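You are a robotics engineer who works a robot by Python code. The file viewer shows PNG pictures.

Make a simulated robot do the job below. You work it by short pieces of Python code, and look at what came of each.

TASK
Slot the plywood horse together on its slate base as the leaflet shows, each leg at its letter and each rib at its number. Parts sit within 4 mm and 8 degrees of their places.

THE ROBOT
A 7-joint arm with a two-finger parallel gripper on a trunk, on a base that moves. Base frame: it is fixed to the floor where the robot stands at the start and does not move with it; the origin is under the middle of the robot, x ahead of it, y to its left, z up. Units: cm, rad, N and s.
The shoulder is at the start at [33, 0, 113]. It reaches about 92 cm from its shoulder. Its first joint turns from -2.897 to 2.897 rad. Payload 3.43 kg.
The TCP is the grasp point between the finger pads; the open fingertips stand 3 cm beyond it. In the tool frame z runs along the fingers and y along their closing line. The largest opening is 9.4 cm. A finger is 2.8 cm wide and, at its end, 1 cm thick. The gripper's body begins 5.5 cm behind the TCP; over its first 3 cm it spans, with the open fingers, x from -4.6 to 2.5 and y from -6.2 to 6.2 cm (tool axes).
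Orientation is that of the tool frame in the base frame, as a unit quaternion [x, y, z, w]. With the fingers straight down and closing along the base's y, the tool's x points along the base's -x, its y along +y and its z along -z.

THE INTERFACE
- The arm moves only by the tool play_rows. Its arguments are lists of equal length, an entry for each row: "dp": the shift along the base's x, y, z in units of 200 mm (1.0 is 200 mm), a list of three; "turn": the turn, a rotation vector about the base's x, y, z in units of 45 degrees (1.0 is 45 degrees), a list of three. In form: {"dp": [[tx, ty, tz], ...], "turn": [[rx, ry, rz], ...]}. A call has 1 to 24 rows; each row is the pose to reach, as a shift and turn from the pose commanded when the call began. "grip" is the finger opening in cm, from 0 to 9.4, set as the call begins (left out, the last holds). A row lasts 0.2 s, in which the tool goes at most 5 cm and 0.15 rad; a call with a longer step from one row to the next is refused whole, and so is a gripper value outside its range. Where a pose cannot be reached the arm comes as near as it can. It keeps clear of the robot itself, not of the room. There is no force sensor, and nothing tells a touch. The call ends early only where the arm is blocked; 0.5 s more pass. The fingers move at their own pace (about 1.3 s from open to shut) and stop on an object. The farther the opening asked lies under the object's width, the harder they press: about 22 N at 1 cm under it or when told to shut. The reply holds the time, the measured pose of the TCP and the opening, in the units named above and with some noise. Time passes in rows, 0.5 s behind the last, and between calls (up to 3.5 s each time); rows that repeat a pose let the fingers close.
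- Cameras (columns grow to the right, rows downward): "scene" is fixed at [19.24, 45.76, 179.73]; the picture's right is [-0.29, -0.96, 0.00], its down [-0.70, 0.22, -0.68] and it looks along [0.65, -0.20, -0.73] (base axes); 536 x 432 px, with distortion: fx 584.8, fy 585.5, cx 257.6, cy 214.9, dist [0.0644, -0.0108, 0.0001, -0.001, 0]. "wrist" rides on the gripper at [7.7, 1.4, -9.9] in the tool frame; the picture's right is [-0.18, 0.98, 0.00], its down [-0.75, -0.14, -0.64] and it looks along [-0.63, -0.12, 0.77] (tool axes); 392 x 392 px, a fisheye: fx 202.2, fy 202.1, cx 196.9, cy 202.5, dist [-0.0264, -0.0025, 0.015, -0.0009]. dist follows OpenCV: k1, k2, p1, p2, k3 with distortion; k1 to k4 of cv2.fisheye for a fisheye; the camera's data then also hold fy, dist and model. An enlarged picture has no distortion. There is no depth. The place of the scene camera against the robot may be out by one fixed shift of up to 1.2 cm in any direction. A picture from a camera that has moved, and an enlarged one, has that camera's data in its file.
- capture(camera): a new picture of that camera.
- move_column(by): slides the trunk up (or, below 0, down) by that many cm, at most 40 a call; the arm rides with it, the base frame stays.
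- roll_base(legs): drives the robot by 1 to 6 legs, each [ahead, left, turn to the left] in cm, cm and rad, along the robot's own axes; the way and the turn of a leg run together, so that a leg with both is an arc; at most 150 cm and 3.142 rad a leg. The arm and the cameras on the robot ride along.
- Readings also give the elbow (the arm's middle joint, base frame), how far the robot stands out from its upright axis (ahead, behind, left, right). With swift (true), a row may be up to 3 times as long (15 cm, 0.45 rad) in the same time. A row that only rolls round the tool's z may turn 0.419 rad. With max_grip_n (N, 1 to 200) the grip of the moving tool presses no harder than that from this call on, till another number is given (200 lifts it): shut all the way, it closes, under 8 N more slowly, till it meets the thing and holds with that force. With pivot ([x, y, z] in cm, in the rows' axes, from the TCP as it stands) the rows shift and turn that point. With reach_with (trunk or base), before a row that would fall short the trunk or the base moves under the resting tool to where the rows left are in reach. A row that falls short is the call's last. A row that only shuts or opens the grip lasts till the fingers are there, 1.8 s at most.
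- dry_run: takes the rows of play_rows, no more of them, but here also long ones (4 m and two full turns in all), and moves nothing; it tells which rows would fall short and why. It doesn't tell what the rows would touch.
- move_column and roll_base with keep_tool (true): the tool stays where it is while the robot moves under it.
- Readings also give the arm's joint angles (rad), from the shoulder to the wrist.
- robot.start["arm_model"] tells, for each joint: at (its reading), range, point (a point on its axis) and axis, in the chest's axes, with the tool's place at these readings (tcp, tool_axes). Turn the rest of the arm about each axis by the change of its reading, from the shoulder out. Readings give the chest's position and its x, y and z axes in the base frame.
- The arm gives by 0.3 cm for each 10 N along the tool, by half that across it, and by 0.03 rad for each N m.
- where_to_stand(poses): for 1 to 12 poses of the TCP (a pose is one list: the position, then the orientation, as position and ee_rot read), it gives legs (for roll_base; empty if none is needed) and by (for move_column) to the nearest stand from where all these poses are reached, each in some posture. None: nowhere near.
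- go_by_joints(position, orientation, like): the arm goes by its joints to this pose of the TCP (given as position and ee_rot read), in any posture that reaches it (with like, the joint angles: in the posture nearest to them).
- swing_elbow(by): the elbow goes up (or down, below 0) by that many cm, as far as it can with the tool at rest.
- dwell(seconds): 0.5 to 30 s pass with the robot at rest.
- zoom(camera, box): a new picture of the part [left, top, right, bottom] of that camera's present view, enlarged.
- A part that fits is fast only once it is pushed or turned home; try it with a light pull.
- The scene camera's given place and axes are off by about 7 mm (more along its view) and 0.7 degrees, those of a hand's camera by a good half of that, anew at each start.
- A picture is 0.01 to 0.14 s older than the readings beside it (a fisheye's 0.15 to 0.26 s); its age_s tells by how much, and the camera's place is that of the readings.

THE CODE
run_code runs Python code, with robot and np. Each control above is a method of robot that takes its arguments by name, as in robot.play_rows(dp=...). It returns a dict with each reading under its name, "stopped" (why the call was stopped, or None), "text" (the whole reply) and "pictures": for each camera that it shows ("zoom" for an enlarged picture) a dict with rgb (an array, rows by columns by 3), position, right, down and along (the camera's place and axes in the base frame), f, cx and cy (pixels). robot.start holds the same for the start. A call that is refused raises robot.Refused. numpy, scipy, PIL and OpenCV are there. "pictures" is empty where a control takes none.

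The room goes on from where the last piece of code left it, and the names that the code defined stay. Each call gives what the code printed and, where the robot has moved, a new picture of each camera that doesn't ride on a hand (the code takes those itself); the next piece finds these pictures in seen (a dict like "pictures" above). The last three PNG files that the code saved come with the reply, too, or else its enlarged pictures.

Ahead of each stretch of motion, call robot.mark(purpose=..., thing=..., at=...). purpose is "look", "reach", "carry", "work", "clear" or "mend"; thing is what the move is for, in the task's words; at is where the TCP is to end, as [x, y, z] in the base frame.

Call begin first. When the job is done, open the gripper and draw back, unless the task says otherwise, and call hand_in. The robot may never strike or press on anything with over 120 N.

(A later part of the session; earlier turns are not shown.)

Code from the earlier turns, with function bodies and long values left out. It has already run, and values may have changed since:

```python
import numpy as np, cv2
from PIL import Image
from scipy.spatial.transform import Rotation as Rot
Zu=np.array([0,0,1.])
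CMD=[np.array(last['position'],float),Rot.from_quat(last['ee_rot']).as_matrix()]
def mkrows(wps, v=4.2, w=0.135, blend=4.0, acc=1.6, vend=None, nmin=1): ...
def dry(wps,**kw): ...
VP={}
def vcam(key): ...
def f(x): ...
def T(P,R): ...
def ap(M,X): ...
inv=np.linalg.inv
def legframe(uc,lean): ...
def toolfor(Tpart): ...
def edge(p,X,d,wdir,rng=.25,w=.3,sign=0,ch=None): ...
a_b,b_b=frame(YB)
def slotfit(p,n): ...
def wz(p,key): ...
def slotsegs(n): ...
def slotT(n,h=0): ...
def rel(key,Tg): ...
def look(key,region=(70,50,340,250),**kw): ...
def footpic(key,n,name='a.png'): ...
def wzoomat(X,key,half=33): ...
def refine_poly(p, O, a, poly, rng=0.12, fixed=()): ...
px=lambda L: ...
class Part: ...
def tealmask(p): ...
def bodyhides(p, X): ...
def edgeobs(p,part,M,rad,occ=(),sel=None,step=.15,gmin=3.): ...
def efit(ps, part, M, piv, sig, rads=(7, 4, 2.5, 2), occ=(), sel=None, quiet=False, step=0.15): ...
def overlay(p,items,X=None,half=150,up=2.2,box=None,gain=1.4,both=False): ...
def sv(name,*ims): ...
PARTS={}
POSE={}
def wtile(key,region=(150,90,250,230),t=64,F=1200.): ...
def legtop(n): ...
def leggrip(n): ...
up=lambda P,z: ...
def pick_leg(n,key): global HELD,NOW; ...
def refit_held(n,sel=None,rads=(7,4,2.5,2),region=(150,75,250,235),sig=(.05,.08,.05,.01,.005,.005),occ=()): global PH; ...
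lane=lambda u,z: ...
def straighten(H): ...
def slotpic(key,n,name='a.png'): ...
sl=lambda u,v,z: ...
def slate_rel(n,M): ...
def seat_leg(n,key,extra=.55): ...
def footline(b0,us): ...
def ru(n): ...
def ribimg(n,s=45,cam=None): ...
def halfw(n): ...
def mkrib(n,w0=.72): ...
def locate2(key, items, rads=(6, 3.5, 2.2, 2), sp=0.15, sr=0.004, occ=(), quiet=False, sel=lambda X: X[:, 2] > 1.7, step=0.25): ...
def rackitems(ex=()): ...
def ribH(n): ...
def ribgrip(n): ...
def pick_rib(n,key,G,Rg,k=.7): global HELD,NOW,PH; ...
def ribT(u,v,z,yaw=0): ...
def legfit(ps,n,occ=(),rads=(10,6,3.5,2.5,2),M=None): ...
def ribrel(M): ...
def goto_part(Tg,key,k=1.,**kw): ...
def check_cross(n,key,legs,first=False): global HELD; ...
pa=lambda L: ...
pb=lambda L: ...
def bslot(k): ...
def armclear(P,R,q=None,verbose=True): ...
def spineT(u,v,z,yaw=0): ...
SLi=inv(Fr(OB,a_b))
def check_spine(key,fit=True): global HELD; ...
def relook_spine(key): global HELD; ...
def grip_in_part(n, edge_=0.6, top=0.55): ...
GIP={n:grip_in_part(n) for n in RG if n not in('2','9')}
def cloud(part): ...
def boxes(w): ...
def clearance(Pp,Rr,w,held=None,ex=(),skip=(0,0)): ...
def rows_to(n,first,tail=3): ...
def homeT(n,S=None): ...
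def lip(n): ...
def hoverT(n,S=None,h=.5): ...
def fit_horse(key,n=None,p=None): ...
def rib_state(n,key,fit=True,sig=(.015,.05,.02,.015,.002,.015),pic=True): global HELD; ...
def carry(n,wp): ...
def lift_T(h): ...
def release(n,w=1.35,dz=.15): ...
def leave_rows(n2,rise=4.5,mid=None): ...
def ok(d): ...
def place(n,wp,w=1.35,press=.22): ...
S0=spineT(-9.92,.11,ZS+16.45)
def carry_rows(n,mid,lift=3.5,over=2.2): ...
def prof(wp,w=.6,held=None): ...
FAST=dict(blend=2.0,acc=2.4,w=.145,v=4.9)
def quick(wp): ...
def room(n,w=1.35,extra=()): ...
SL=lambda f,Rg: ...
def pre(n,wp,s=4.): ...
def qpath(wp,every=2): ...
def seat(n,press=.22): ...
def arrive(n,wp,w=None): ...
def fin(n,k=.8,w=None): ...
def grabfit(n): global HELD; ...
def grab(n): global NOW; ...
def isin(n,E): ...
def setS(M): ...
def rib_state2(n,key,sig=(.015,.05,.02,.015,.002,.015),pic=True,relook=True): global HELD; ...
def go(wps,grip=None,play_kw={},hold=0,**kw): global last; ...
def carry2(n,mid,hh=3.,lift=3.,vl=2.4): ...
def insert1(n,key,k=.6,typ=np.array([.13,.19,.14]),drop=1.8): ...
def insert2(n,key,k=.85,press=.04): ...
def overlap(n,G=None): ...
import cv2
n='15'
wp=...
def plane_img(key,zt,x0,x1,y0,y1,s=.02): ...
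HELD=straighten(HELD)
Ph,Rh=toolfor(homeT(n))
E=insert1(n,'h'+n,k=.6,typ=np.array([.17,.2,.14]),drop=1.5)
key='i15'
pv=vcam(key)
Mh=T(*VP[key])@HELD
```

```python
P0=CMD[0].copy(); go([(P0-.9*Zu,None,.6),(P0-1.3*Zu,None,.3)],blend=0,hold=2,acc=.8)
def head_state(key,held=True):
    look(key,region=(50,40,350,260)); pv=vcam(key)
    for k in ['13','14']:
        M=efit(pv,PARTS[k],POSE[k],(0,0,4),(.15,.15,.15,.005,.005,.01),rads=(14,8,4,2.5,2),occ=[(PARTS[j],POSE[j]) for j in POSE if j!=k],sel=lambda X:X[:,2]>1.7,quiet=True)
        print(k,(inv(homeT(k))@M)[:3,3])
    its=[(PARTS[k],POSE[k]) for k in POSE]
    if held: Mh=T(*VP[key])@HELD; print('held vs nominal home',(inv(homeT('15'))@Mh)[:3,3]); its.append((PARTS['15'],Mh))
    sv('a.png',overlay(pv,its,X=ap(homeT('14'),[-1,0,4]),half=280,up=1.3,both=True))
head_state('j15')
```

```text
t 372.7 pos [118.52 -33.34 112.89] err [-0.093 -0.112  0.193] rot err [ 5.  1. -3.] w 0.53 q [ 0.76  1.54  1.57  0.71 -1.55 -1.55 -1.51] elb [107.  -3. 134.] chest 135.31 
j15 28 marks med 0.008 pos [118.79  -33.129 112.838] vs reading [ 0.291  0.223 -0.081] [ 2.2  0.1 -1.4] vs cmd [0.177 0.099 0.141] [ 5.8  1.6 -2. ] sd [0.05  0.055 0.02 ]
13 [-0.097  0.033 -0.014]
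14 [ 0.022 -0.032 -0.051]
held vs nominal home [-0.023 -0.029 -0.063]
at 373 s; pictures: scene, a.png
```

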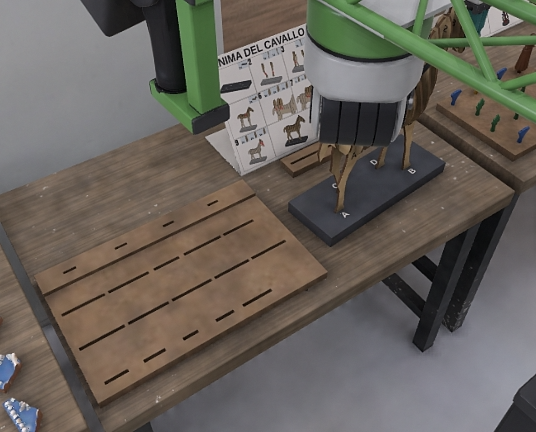

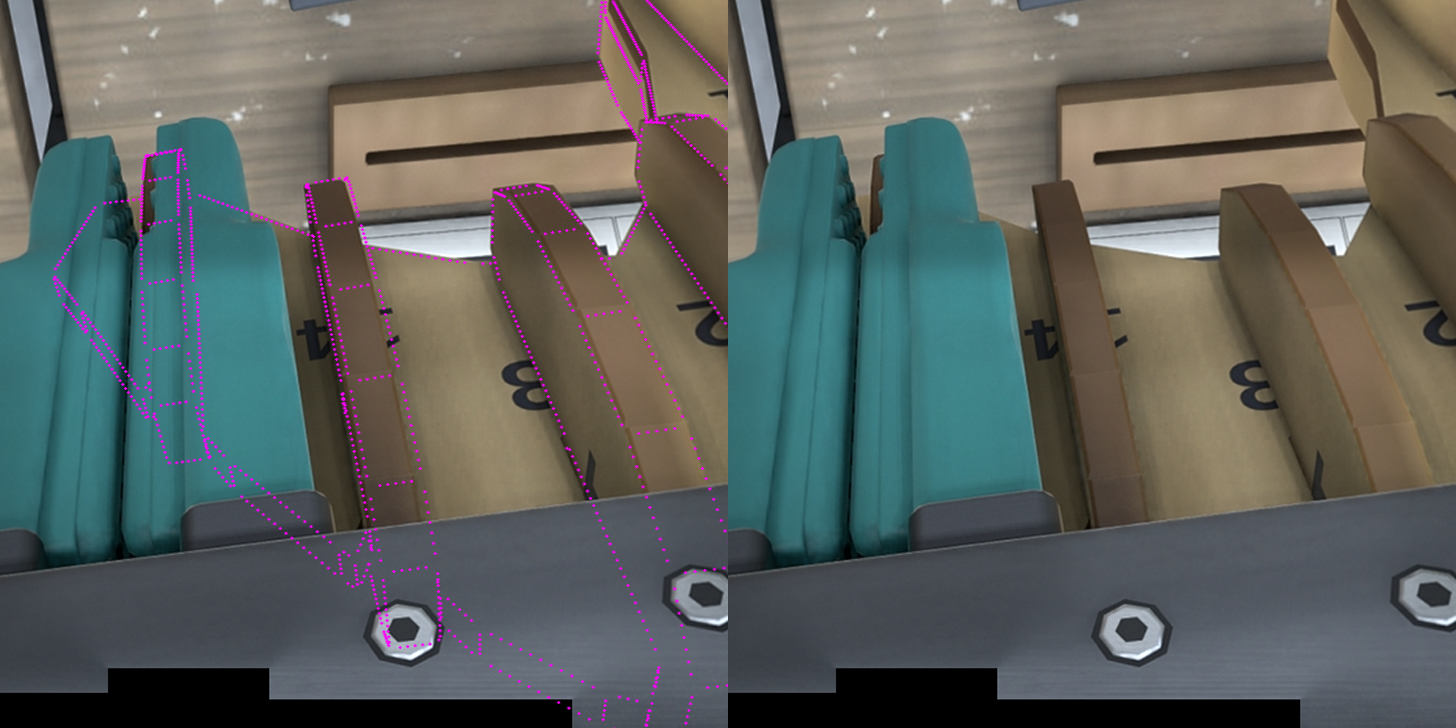

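```python
setS(S0); release('15',w=1.05,dz=.12)
P0=CMD[0].copy(); wp=[(P0+2.0*Zu-1.2*b_b,None,1.2),(P0+6.5*Zu-5.5*b_b+1.0*a_b,None,3.0)]
prof(wp,1.05); dry(wp,**FAST)
robot.mark(purpose='clear',thing='rib 15',at=wp[-1][0].round(1).tolist())
go(wp,hold=2,**{**FAST,'blend':1.0,'acc':1.2})
look('r15',region=(50,30,360,270)); fit_horse('r15'); pv=vcam('r15')
for k in ['15','14','13','12']:
    M=efit(pv,PARTS[k],homeT(k),(0,0,4),(.03,.03,.3,.01,.01,.03),rads=(12,8,4,2.5,2),occ=[(PARTS[j],POSE[j]) for j in POSE if j!=k],sel=lambda X:X[:,2]>1.7)
    print(k,(inv(homeT(k))@M)[:3,3])
sv('a.png',overlay(pv,[(PARTS[k],POSE[k]) for k in POSE],X=ap(homeT('14'),[-1,0,4]),half=280,up=1.3,both=True))
```

```text
t 373.8 pos [118.48 -33.32 112.89] err [-0.133 -0.092  0.073] rot err [ 5.  1. -3.] w 1.1 q [ 0.76  1.54  1.57  0.72 -1.54 -1.55 -1.51] elb [107.  -2. 134.] chest 135.31 
1:0.1(tip:15) 2:0.3(tip:15) 3:1.1(fin:14) 4:2.4(tip:14) 5:4.4(tip:14)
5 rows: every row is in reach
t 375.6 pos [113.62 -36.2  119.48] err [-0.26   0.001  0.163] rot err [ 5.  1. -3.] w 1.1 q [ 0.82  1.63  1.55  0.78 -1.6  -1.63 -1.63] elb [106.  -4. 138.] chest 135.34 
r15 41 marks med 0.008 pos [113.826 -35.976 119.453] vs reading [0.304 0.2   0.033] [ 0.3 -0.6 -0.4] vs cmd [-0.054  0.225  0.135] [ 4.2  0.3 -2.5] sd [0.024 0.019 0.019]
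spine at [[-9.97, 0.086, 21.431], [8.23, 0.134, 21.408]] [2.7 1.3 2.6]
fit 15 0 pts med -1.00 px d [0. 0. 0.] [0. 0. 0.] sd [0.03 0.03 0.3 ] [10. 10. 30.]
15 [ 0. -0.  0.]
fit 14 106 pts med 0.26 px d [-0.003  0.002  0.059] [ -0.7   0.6 -45.9] sd [0.029 0.006 0.046] [2.3 9.4 3.3]
14 [-0.005 -0.001  0.059]
fit 13 86 pts med 0.02 px d [-0.009  0.014  0.043] [ -2.5   2.3 -26.7] sd [0.028 0.013 0.046] [3.4 8.7 5.7]
13 [-0.018  0.004  0.043]
fit 12 103 pts med 0.26 px d [0.006 0.008 0.021] [  1.2   1.7 -15.3] sd [0.027 0.018 0.054] [4.5 8.4 7.7]
12 [-0.001  0.013  0.021]
at 376 s; pictures: scene, a.png
```

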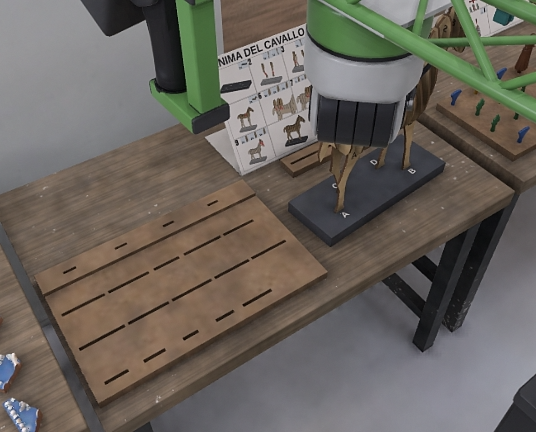

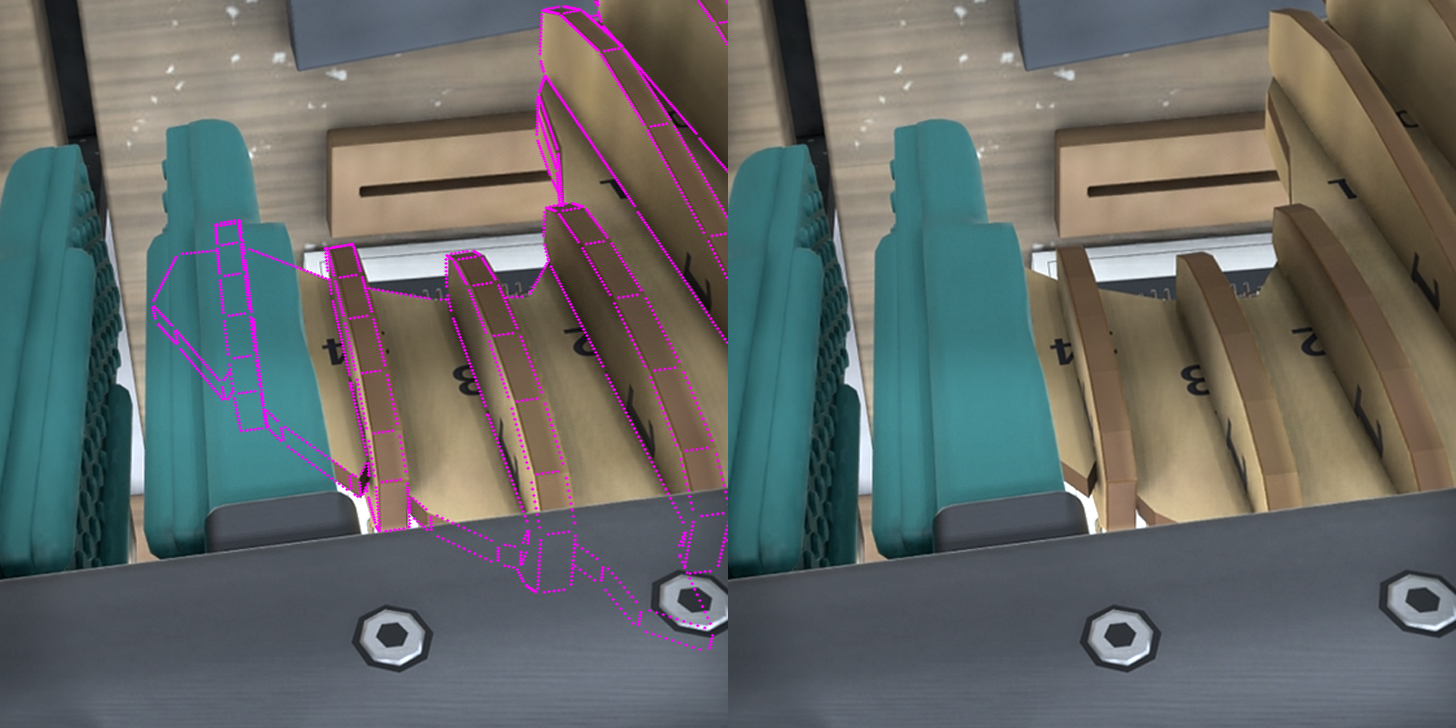

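```python
raw=robot.capture(camera='wrist')['pictures']['wrist']['rgb']
def preview(P,R):
    Cp=P+R@np.array([7.7,1.4,-9.9]); A=np.array([[-0.18,0.98,0],[-0.75,-0.14,-0.64],[-0.63,-0.12,0.77]])@R.T
    im=cv2.resize(raw,None,fx=1.5,fy=1.5).copy()
    for k in POSE:
        X=ap(POSE[k],PARTS[k].samples(.3)[0]); Y=(X-Cp)@A.T; r=np.hypot(Y[:,0],Y[:,1]); th=np.arctan2(r,Y[:,2]); uv=np.c_[196.9+202.2*th*Y[:,0]/r,202.5+202.1*th*Y[:,1]/r]*1.5
        for u,v in uv: cv2.circle(im,(int(u),int(v)),0,(255,0,255),-1)
    return im
R0=(homeT('15',S0)@GIP['15'])[:3,:3]
def tiltR(deg): return Rot.from_rotvec(a_b*np.radians(deg)).as_matrix()@R0
print(tiltR(20)[:,2]@b_b)
ims=[]
for (u,v,z,t) in [(5,-11,128,20),(5,-13,126,30),(5,-9,131,10)]:
    R=tiltR(t if tiltR(20)[:,2]@b_b>0 else -t); P=sl(u,v,z); ims.append(preview(P,R)); print(P.round(1)); dry([(P,R)],**FAST); armclear(P,R)
sv('a.png',np.hstack(ims))
```

```text
0.3420201433256686
[103.4 -18.9 128. ]
6 rows: every row is in reach
q [ 0.44  1.88  1.48  1.77 -1.61 -1.82 -2.22] elbow [109.   9. 147.] axis distance to horse [39.6 38.2 34.4 28.8]
[101.5 -19.6 126. ]
6 rows: every row is in reach
q [ 0.55  1.9   1.57  1.81 -1.53 -1.87 -2.35] elbow [108.   5. 148.] axis distance to horse [39.6 36.3 33.9 29.2]
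[105.3 -18.2 131. ]
6 rows: every row is in reach
q [ 0.35  1.84  1.38  1.68 -1.71 -1.81 -2.09] elbow [110.  12. 146.] axis distance to horse [39.6 40.3 35.7 29.6]
at 376 s; pictures: scene, a.png
```

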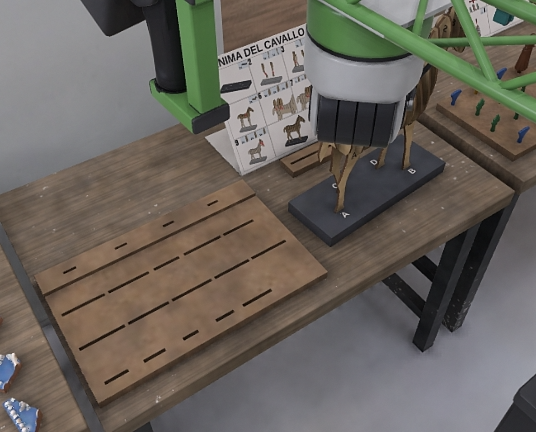

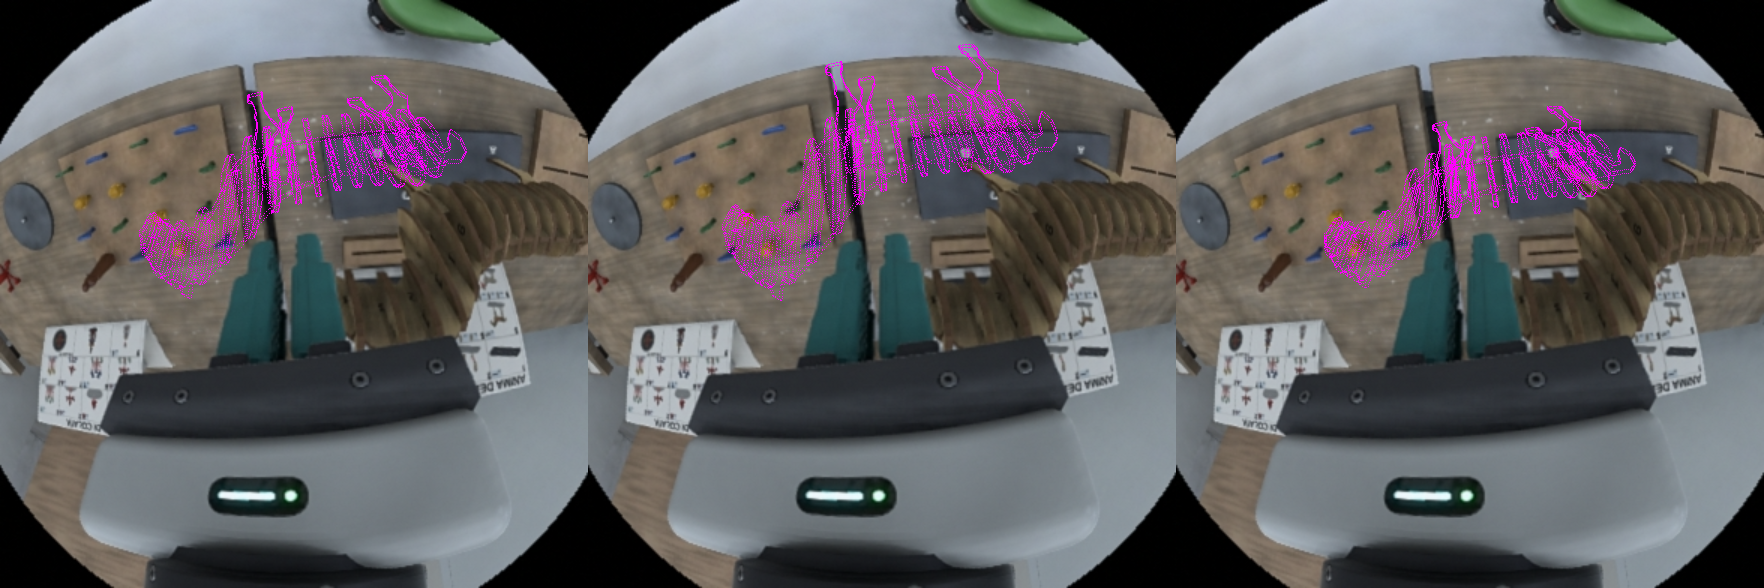

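```python
R=tiltR(30); P=sl(11.5,-14,126); wp=[(P,R,3.5)]
prof(wp,9.4); dry(wp,**FAST); armclear(P,R)
Pp,Rr=mkrows(wp,**FAST); c=clearance(Pp,Rr,9.4); assert min(v[0] for v in c.values())>3
robot.mark(purpose='clear',thing='plywood horse',at=P.round(1).tolist())
go(wp,grip=9.4,hold=2,**{**FAST,'acc':1.5})
look('end',region=(70,10,340,250)); pv=vcam('end')
sv('a.png',pv['rgb'][::1,::1])
```

```text
1:4.7(tip:13) 2:5.7(tip:13) 3:7.2(tip:12) 4:9.1(tip:13) 5:10.1(tip:13) 6:11.4(tip:S)
6 rows: every row is in reach
q [ 0.7   1.89  1.62  1.57 -1.48 -1.86 -2.23] elbow [106.   0. 147.] axis distance to horse [38.7 33.6 32.1 28. ]
6 rows; clearance {'tip': (4.45, '13', 0.0), 'fing': (5.35, '13', 0.0), 'body': (6.8, 'S', 0.0), 'housing': (8.94, 'S', 0.0), 'camera': (13.18, 'S', 0.0)}
t 377.7 pos [102.88 -25.99 125.94] err [-0.154  0.056 -0.06 ] rot err [ 0.  3. -4.] w 9.37 q [ 0.7   1.91  1.65  1.57 -1.51 -1.83 -2.24] elb [106.   0. 147.] chest 135.22 
end 51 marks med 0.008 pos [103.144 -25.804 126.085] vs reading [0.298 0.252 0.133] [ 1.1 -0.7 -0. ] vs cmd [0.11  0.242 0.085] [-0.1  1.7 -2.7] sd [0.022 0.011 0.016]
at 378 s; pictures: scene
```

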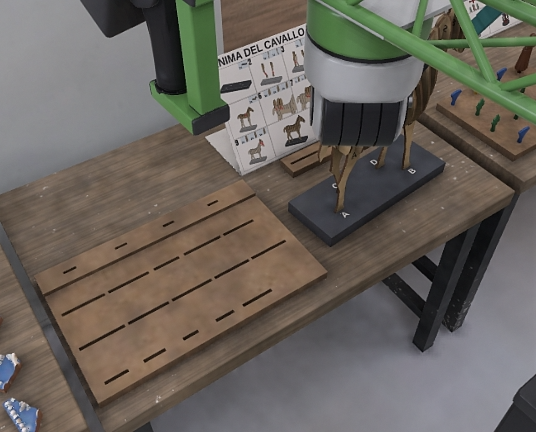

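```python
print(pv['rgb'].shape)
setS(S0); fit_horse('end'); pv=vcam('end'); FIN={}
for k in [str(i) for i in range(1,16)]:
    M=efit(pv,PARTS[k],homeT(k),(0,0,ribH(k)/2),(.03,.03,.5,.01,.01,.04),rads=(10,6,4,2.5,2),occ=[(PARTS[j],POSE[j]) for j in POSE if j!=k],sel=lambda X:X[:,2]>1.7); FIN[k]=M
    E=inv(homeT(k))@M; print('   rib',k,'offset mm',((ap(E,[0,0,ribH(k)/2])-[0,0,ribH(k)/2])*10).round(1),'deg',round(np.degrees(Rot.from_matrix(E[:3,:3]).magnitude()),1))
for k in 'ABCD':
    M=efit(pv,PARTS[k],POSE[k],(0,0,0),(.05,.05,.3,.02,.02,.03),rads=(10,6,4,2.5,2),occ=[(PARTS[j],POSE[j]) for j in POSE if j!=k])
im=Image.fromarray(pv['rgb']) if 'Image' in globals() else None
im=im.rotate(180); im.thumbnail((1500,1500)); im.save('a.png')
o=overlay(pv,[(PARTS[k],POSE[k]) for k in POSE],X=ap(homeT('12'),[0,0,2]),half=520,up=.8,both=True); sv('b.png',o)
```

```text
(1981, 3430, 3)
spine at [[-9.943, 0.092, 21.428], [8.257, 0.124, 21.437]] [ 0.9 -0.5  1.8]
fit 1 151 pts med 0.26 px d [-0.002  0.    -0.025] [-2.7  0.5 -1.4] sd [0.022 0.021 0.024] [3.5 3.9 4. ]
   rib 1 offset mm [-0.   0.  -0.3] deg 0.2
fit 2 230 pts med 0.24 px d [-0.007  0.017  0.013] [-0.3  2.  28.2] sd [0.021 0.019 0.021] [2.3 2.5 1.8]
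   rib 2 offset mm [-0.1  0.2  0.1] deg 1.6
fit 3 236 pts med 0.25 px d [-0.016  0.024  0.004] [ 2.6 -3.3 -1.5] sd [0.022 0.016 0.023] [2.2 3.  1.5]
   rib 3 offset mm [-0.2  0.2  0. ] deg 0.3
fit 4 226 pts med 0.25 px d [-0.024  0.009  0.02 ] [6.  2.3 6.9] sd [0.024 0.015 0.025] [2.1 4.  1.5]
   rib 4 offset mm [-0.2  0.1  0.2] deg 0.5
fit 5 233 pts med 0.24 px d [0.002 0.013 0.037] [ 0.6 -1.4  2.3] sd [0.025 0.013 0.026] [2.  4.2 1.3]
   rib 5 offset mm [0.  0.1 0.4] deg 0.2
fit 6 237 pts med 0.23 px d [ 0.005 -0.005  0.007] [-1.4 -2.   6.4] sd [0.026 0.012 0.027] [1.9 3.  1.3]
   rib 6 offset mm [ 0.1 -0.   0.1] deg 0.4
fit 7 245 pts med 0.25 px d [-0.006  0.009  0.031] [-2.8  1.4  2.7] sd [0.027 0.01  0.027] [1.7 2.9 1.4]
   rib 7 offset mm [-0.1  0.1  0.3] deg 0.2
fit 8 244 pts med 0.46 px d [0.006 0.005 0.012] [ -3.4  -2.  -17.2] sd [0.028 0.008 0.029] [1.6 4.7 1.6]
   rib 8 offset mm [0.1 0.  0.1] deg 1.0
fit 9 231 pts med 0.30 px d [ 0.002  0.023 -0.044] [ -0.5   8.7 -35.6] sd [0.027 0.009 0.043] [1.6 5.5 2.8]
   rib 9 offset mm [ 0.   0.2 -0.4] deg 2.1
fit 10 342 pts med 0.47 px d [-0.011 -0.052 -0.002] [-10.1   3.  -27.4] sd [0.029 0.003 0.046] [0.7 7.4 1. ]
   rib 10 offset mm [-0.1 -0.5 -0. ] deg 1.7
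fit 11 276 pts med 0.38 px d [0.    0.035 0.059] [-5.5 -3.2  2.4] sd [0.029 0.01  0.044] [1.6 8.  4.1]
   rib 11 offset mm [0.  0.3 0.6] deg 0.4
fit 12 149 pts med 0.24 px d [0.    0.014 0.003] [3.2 2.6 4.5] sd [0.029 0.011 0.025] [2.6 8.2 4.7]
   rib 12 offset mm [0.  0.1 0. ] deg 0.3
fit 13 123 pts med 0.21 px d [0.    0.005 0.04 ] [  1.9  -4.4 -23.7] sd [0.028 0.013 0.021] [3.2 7.1 5.1]
   rib 13 offset mm [0.  0.1 0.4] deg 1.4
fit 14 108 pts med 0.22 px d [-0.007 -0.009 -0.007] [  2.    0.3 -47.2] sd [0.027 0.016 0.026] [3.9 8.1 6.8]
   rib 14 offset mm [-0.1 -0.1 -0.1] deg 2.7
fit 15 81 pts med 0.06 px d [-0.005 -0.004 -0.004] [ 1.  -3.1 20.1] sd [0.027 0.018 0.03 ] [ 5.4  8.4 10.7]
   rib 15 offset mm [-0.1 -0.  -0. ] deg 1.2
fit A 356 pts med 0.25 px d [-0.015 -0.055  0.215] [4.4 4.5 7.5] sd [0.024 0.025 0.055] [0.9 0.8 3.4]
fit B 521 pts med 0.25 px d [-0.003 -0.008 -0.004] [ 1.  -5.1 -1.4] sd [0.007 0.021 0.05 ] [1.4 0.4 4.7]
fit C 228 pts med 0.25 px d [-0.022 -0.023 -0.092] [-9.7 -8.9 17.8] sd [0.025 0.04  0.096] [4.6 3.5 4.7]
fit D 157 pts med 0.24 px d [ 0.035 -0.001  0.077] [  1.7  -2.9 -24.4] sd [0.018 0.047 0.109] [11.2  2.9 13.2]
at 378 s; pictures: a.png, b.png
```

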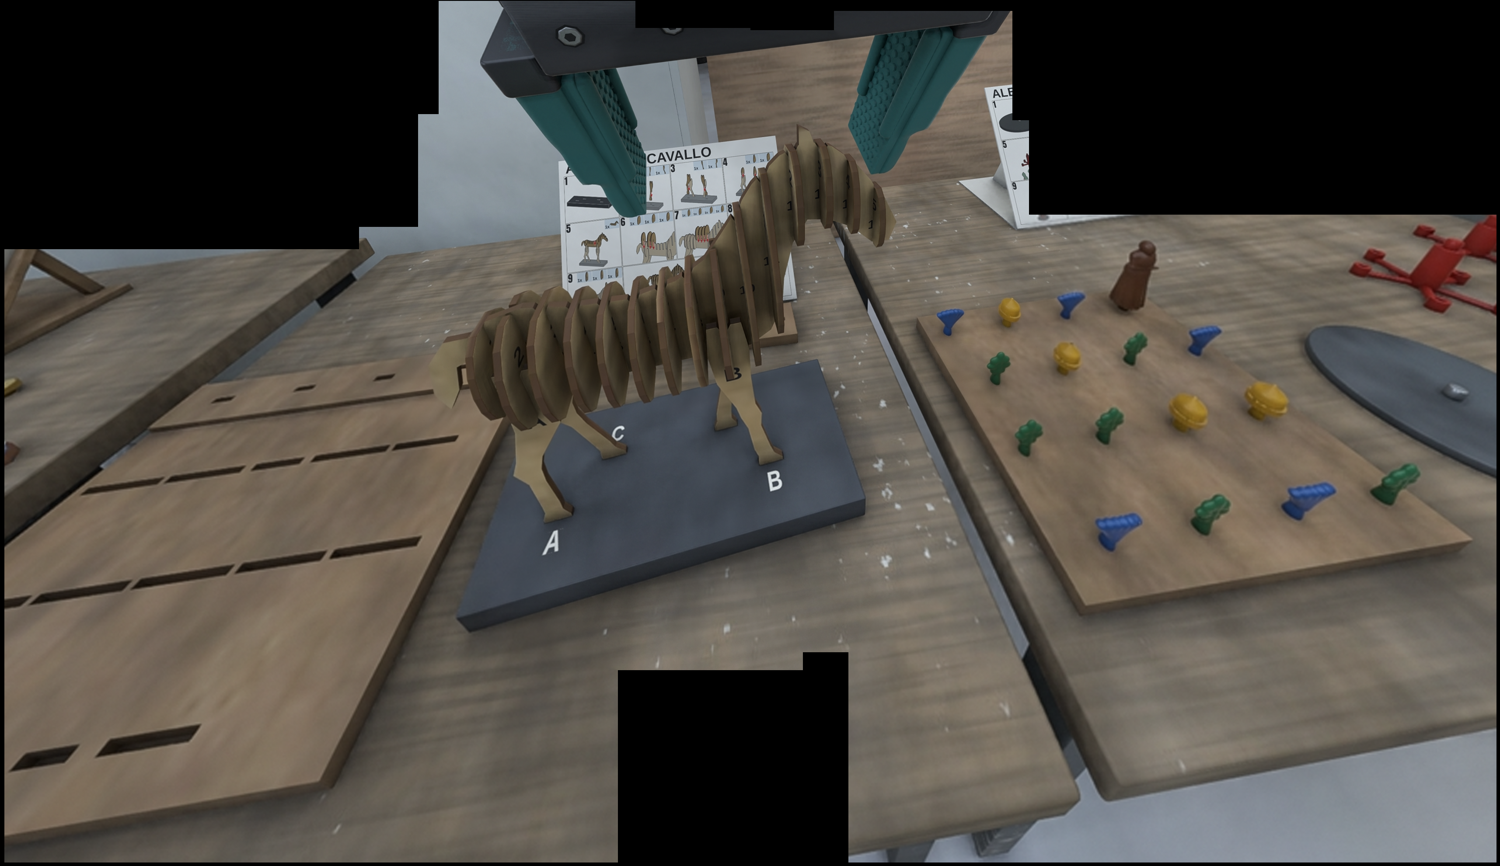

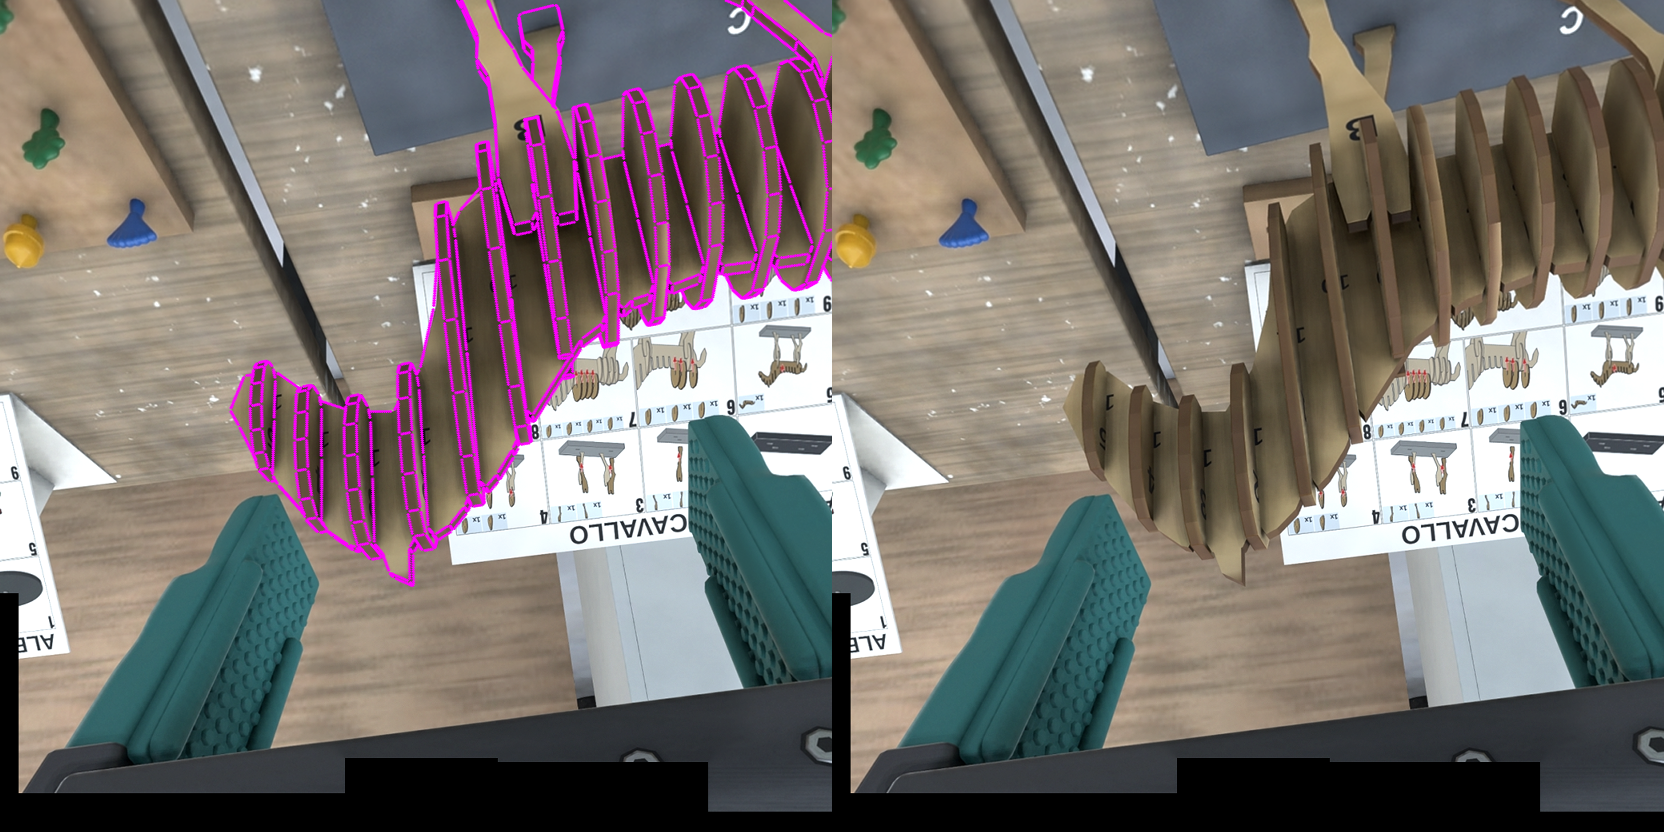

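```python
for k in 'ABCD': print(k,'foot in slate frame',(SLi@POSE[k])[:3,3].round(3),(Rot.from_matrix((SLi@POSE[k])[:3,:3]).as_rotvec()*1000).round(1))
k='A'
M=efit(pv,PARTS[k],POSE[k],(0,0,1.5),(.03,.015,.3,.01,.02,.015),rads=(10,6,4,2.5,2),occ=[(PARTS[j],POSE[j]) for j in POSE if j!=k],sel=lambda X:(X[:,2]>1.9)&(X[:,2]<14))
sv('a.png',overlay(pv,[(PARTS[j],POSE[j]) for j in POSE],X=ap(POSE['A'],[0,0,6]),half=200,up=1.8,both=True))
z=robot.zoom(camera='scene',box=[300,140,420,236])['pictures']['zoom']['rgb']; Image.fromarray(z).resize((1072,864)).save('b.png')
```

```text
A foot in slate frame [-12.426  -2.117  -2.544] [ 0.9 -2.2  4.1]
B foot in slate frame [10.934 -2.109 -2.552] [-2.9 -2.6  2.1]
C foot in slate frame [-7.429  2.292 -2.533] [ 0.8 -4.5  5. ]
D foot in slate frame [ 6.115  2.308 -2.526] [-2.2 -2.5 -6.5]
fit A 240 pts med 0.23 px d [-0.048 -0.016  0.141] [ 5.5  5.  11. ] sd [0.014 0.013 0.039] [2.1 1.5 4.2]
at 378 s; pictures: a.png, b.png
```

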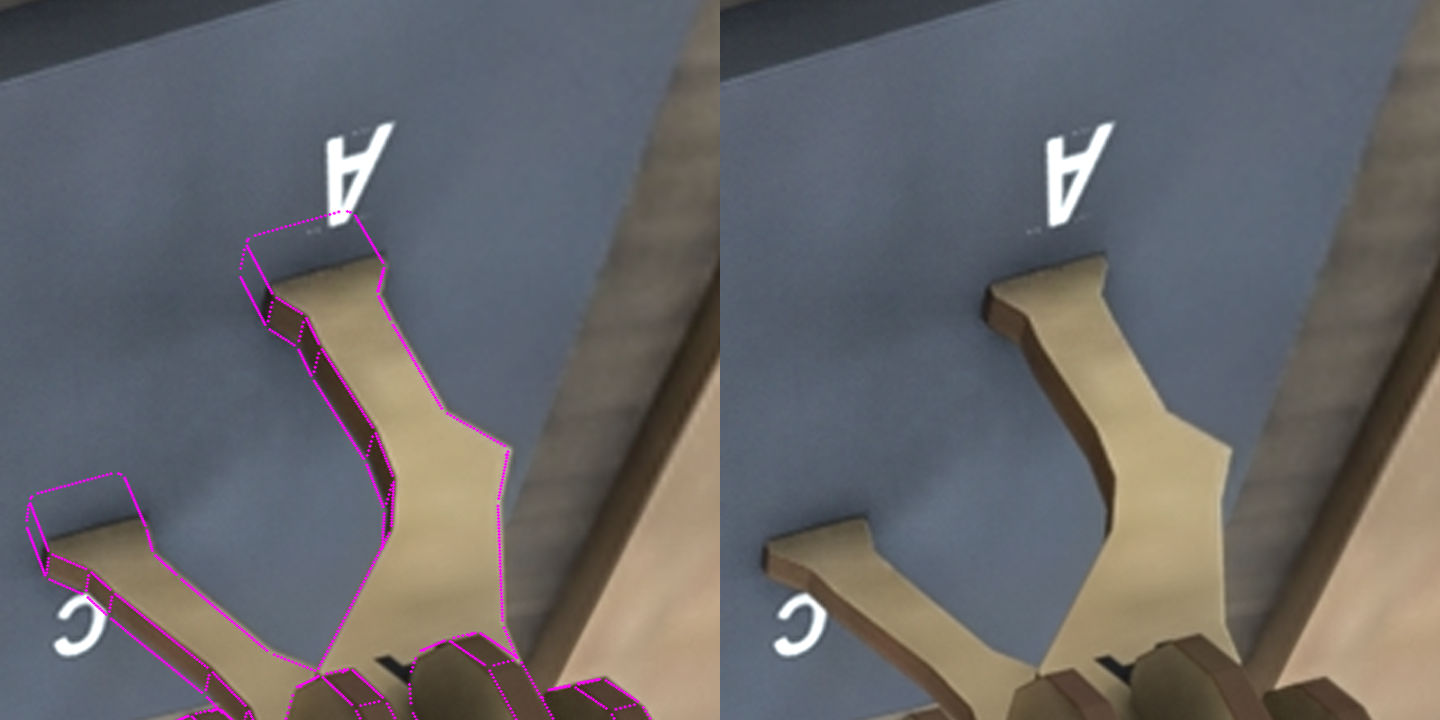

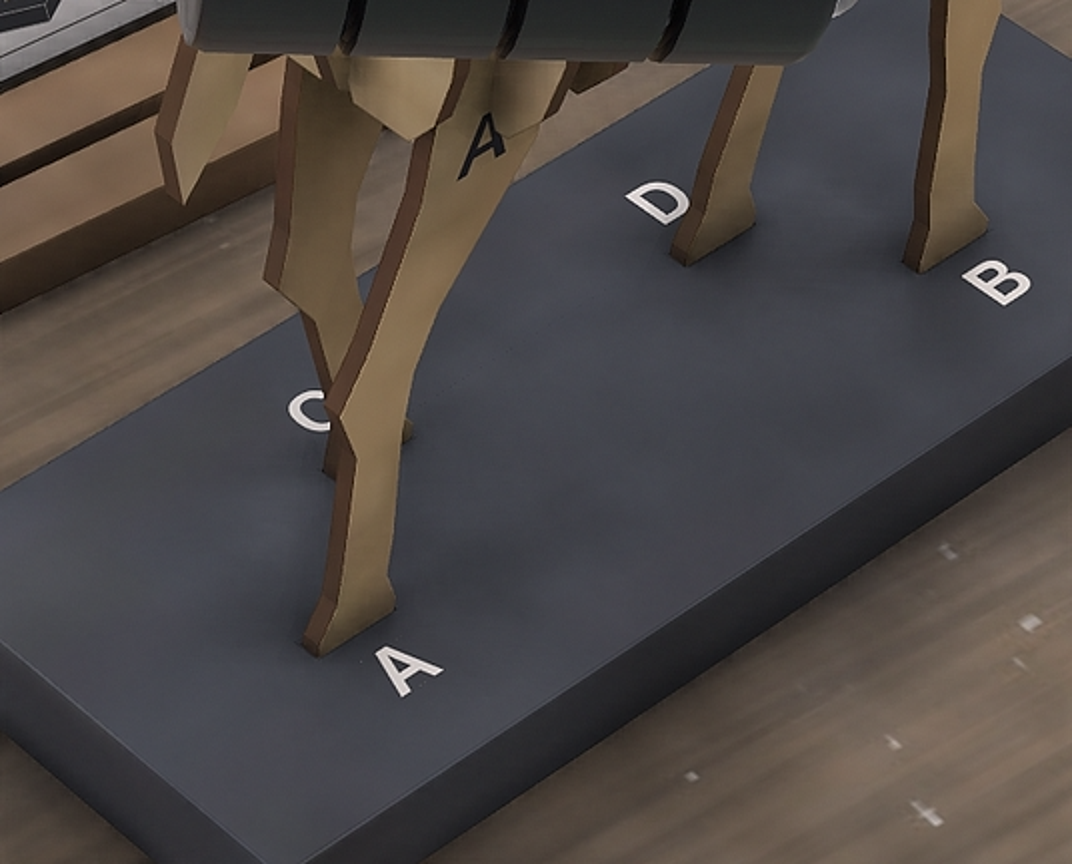

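Request:
hand_in()

```text
Handed in.
```

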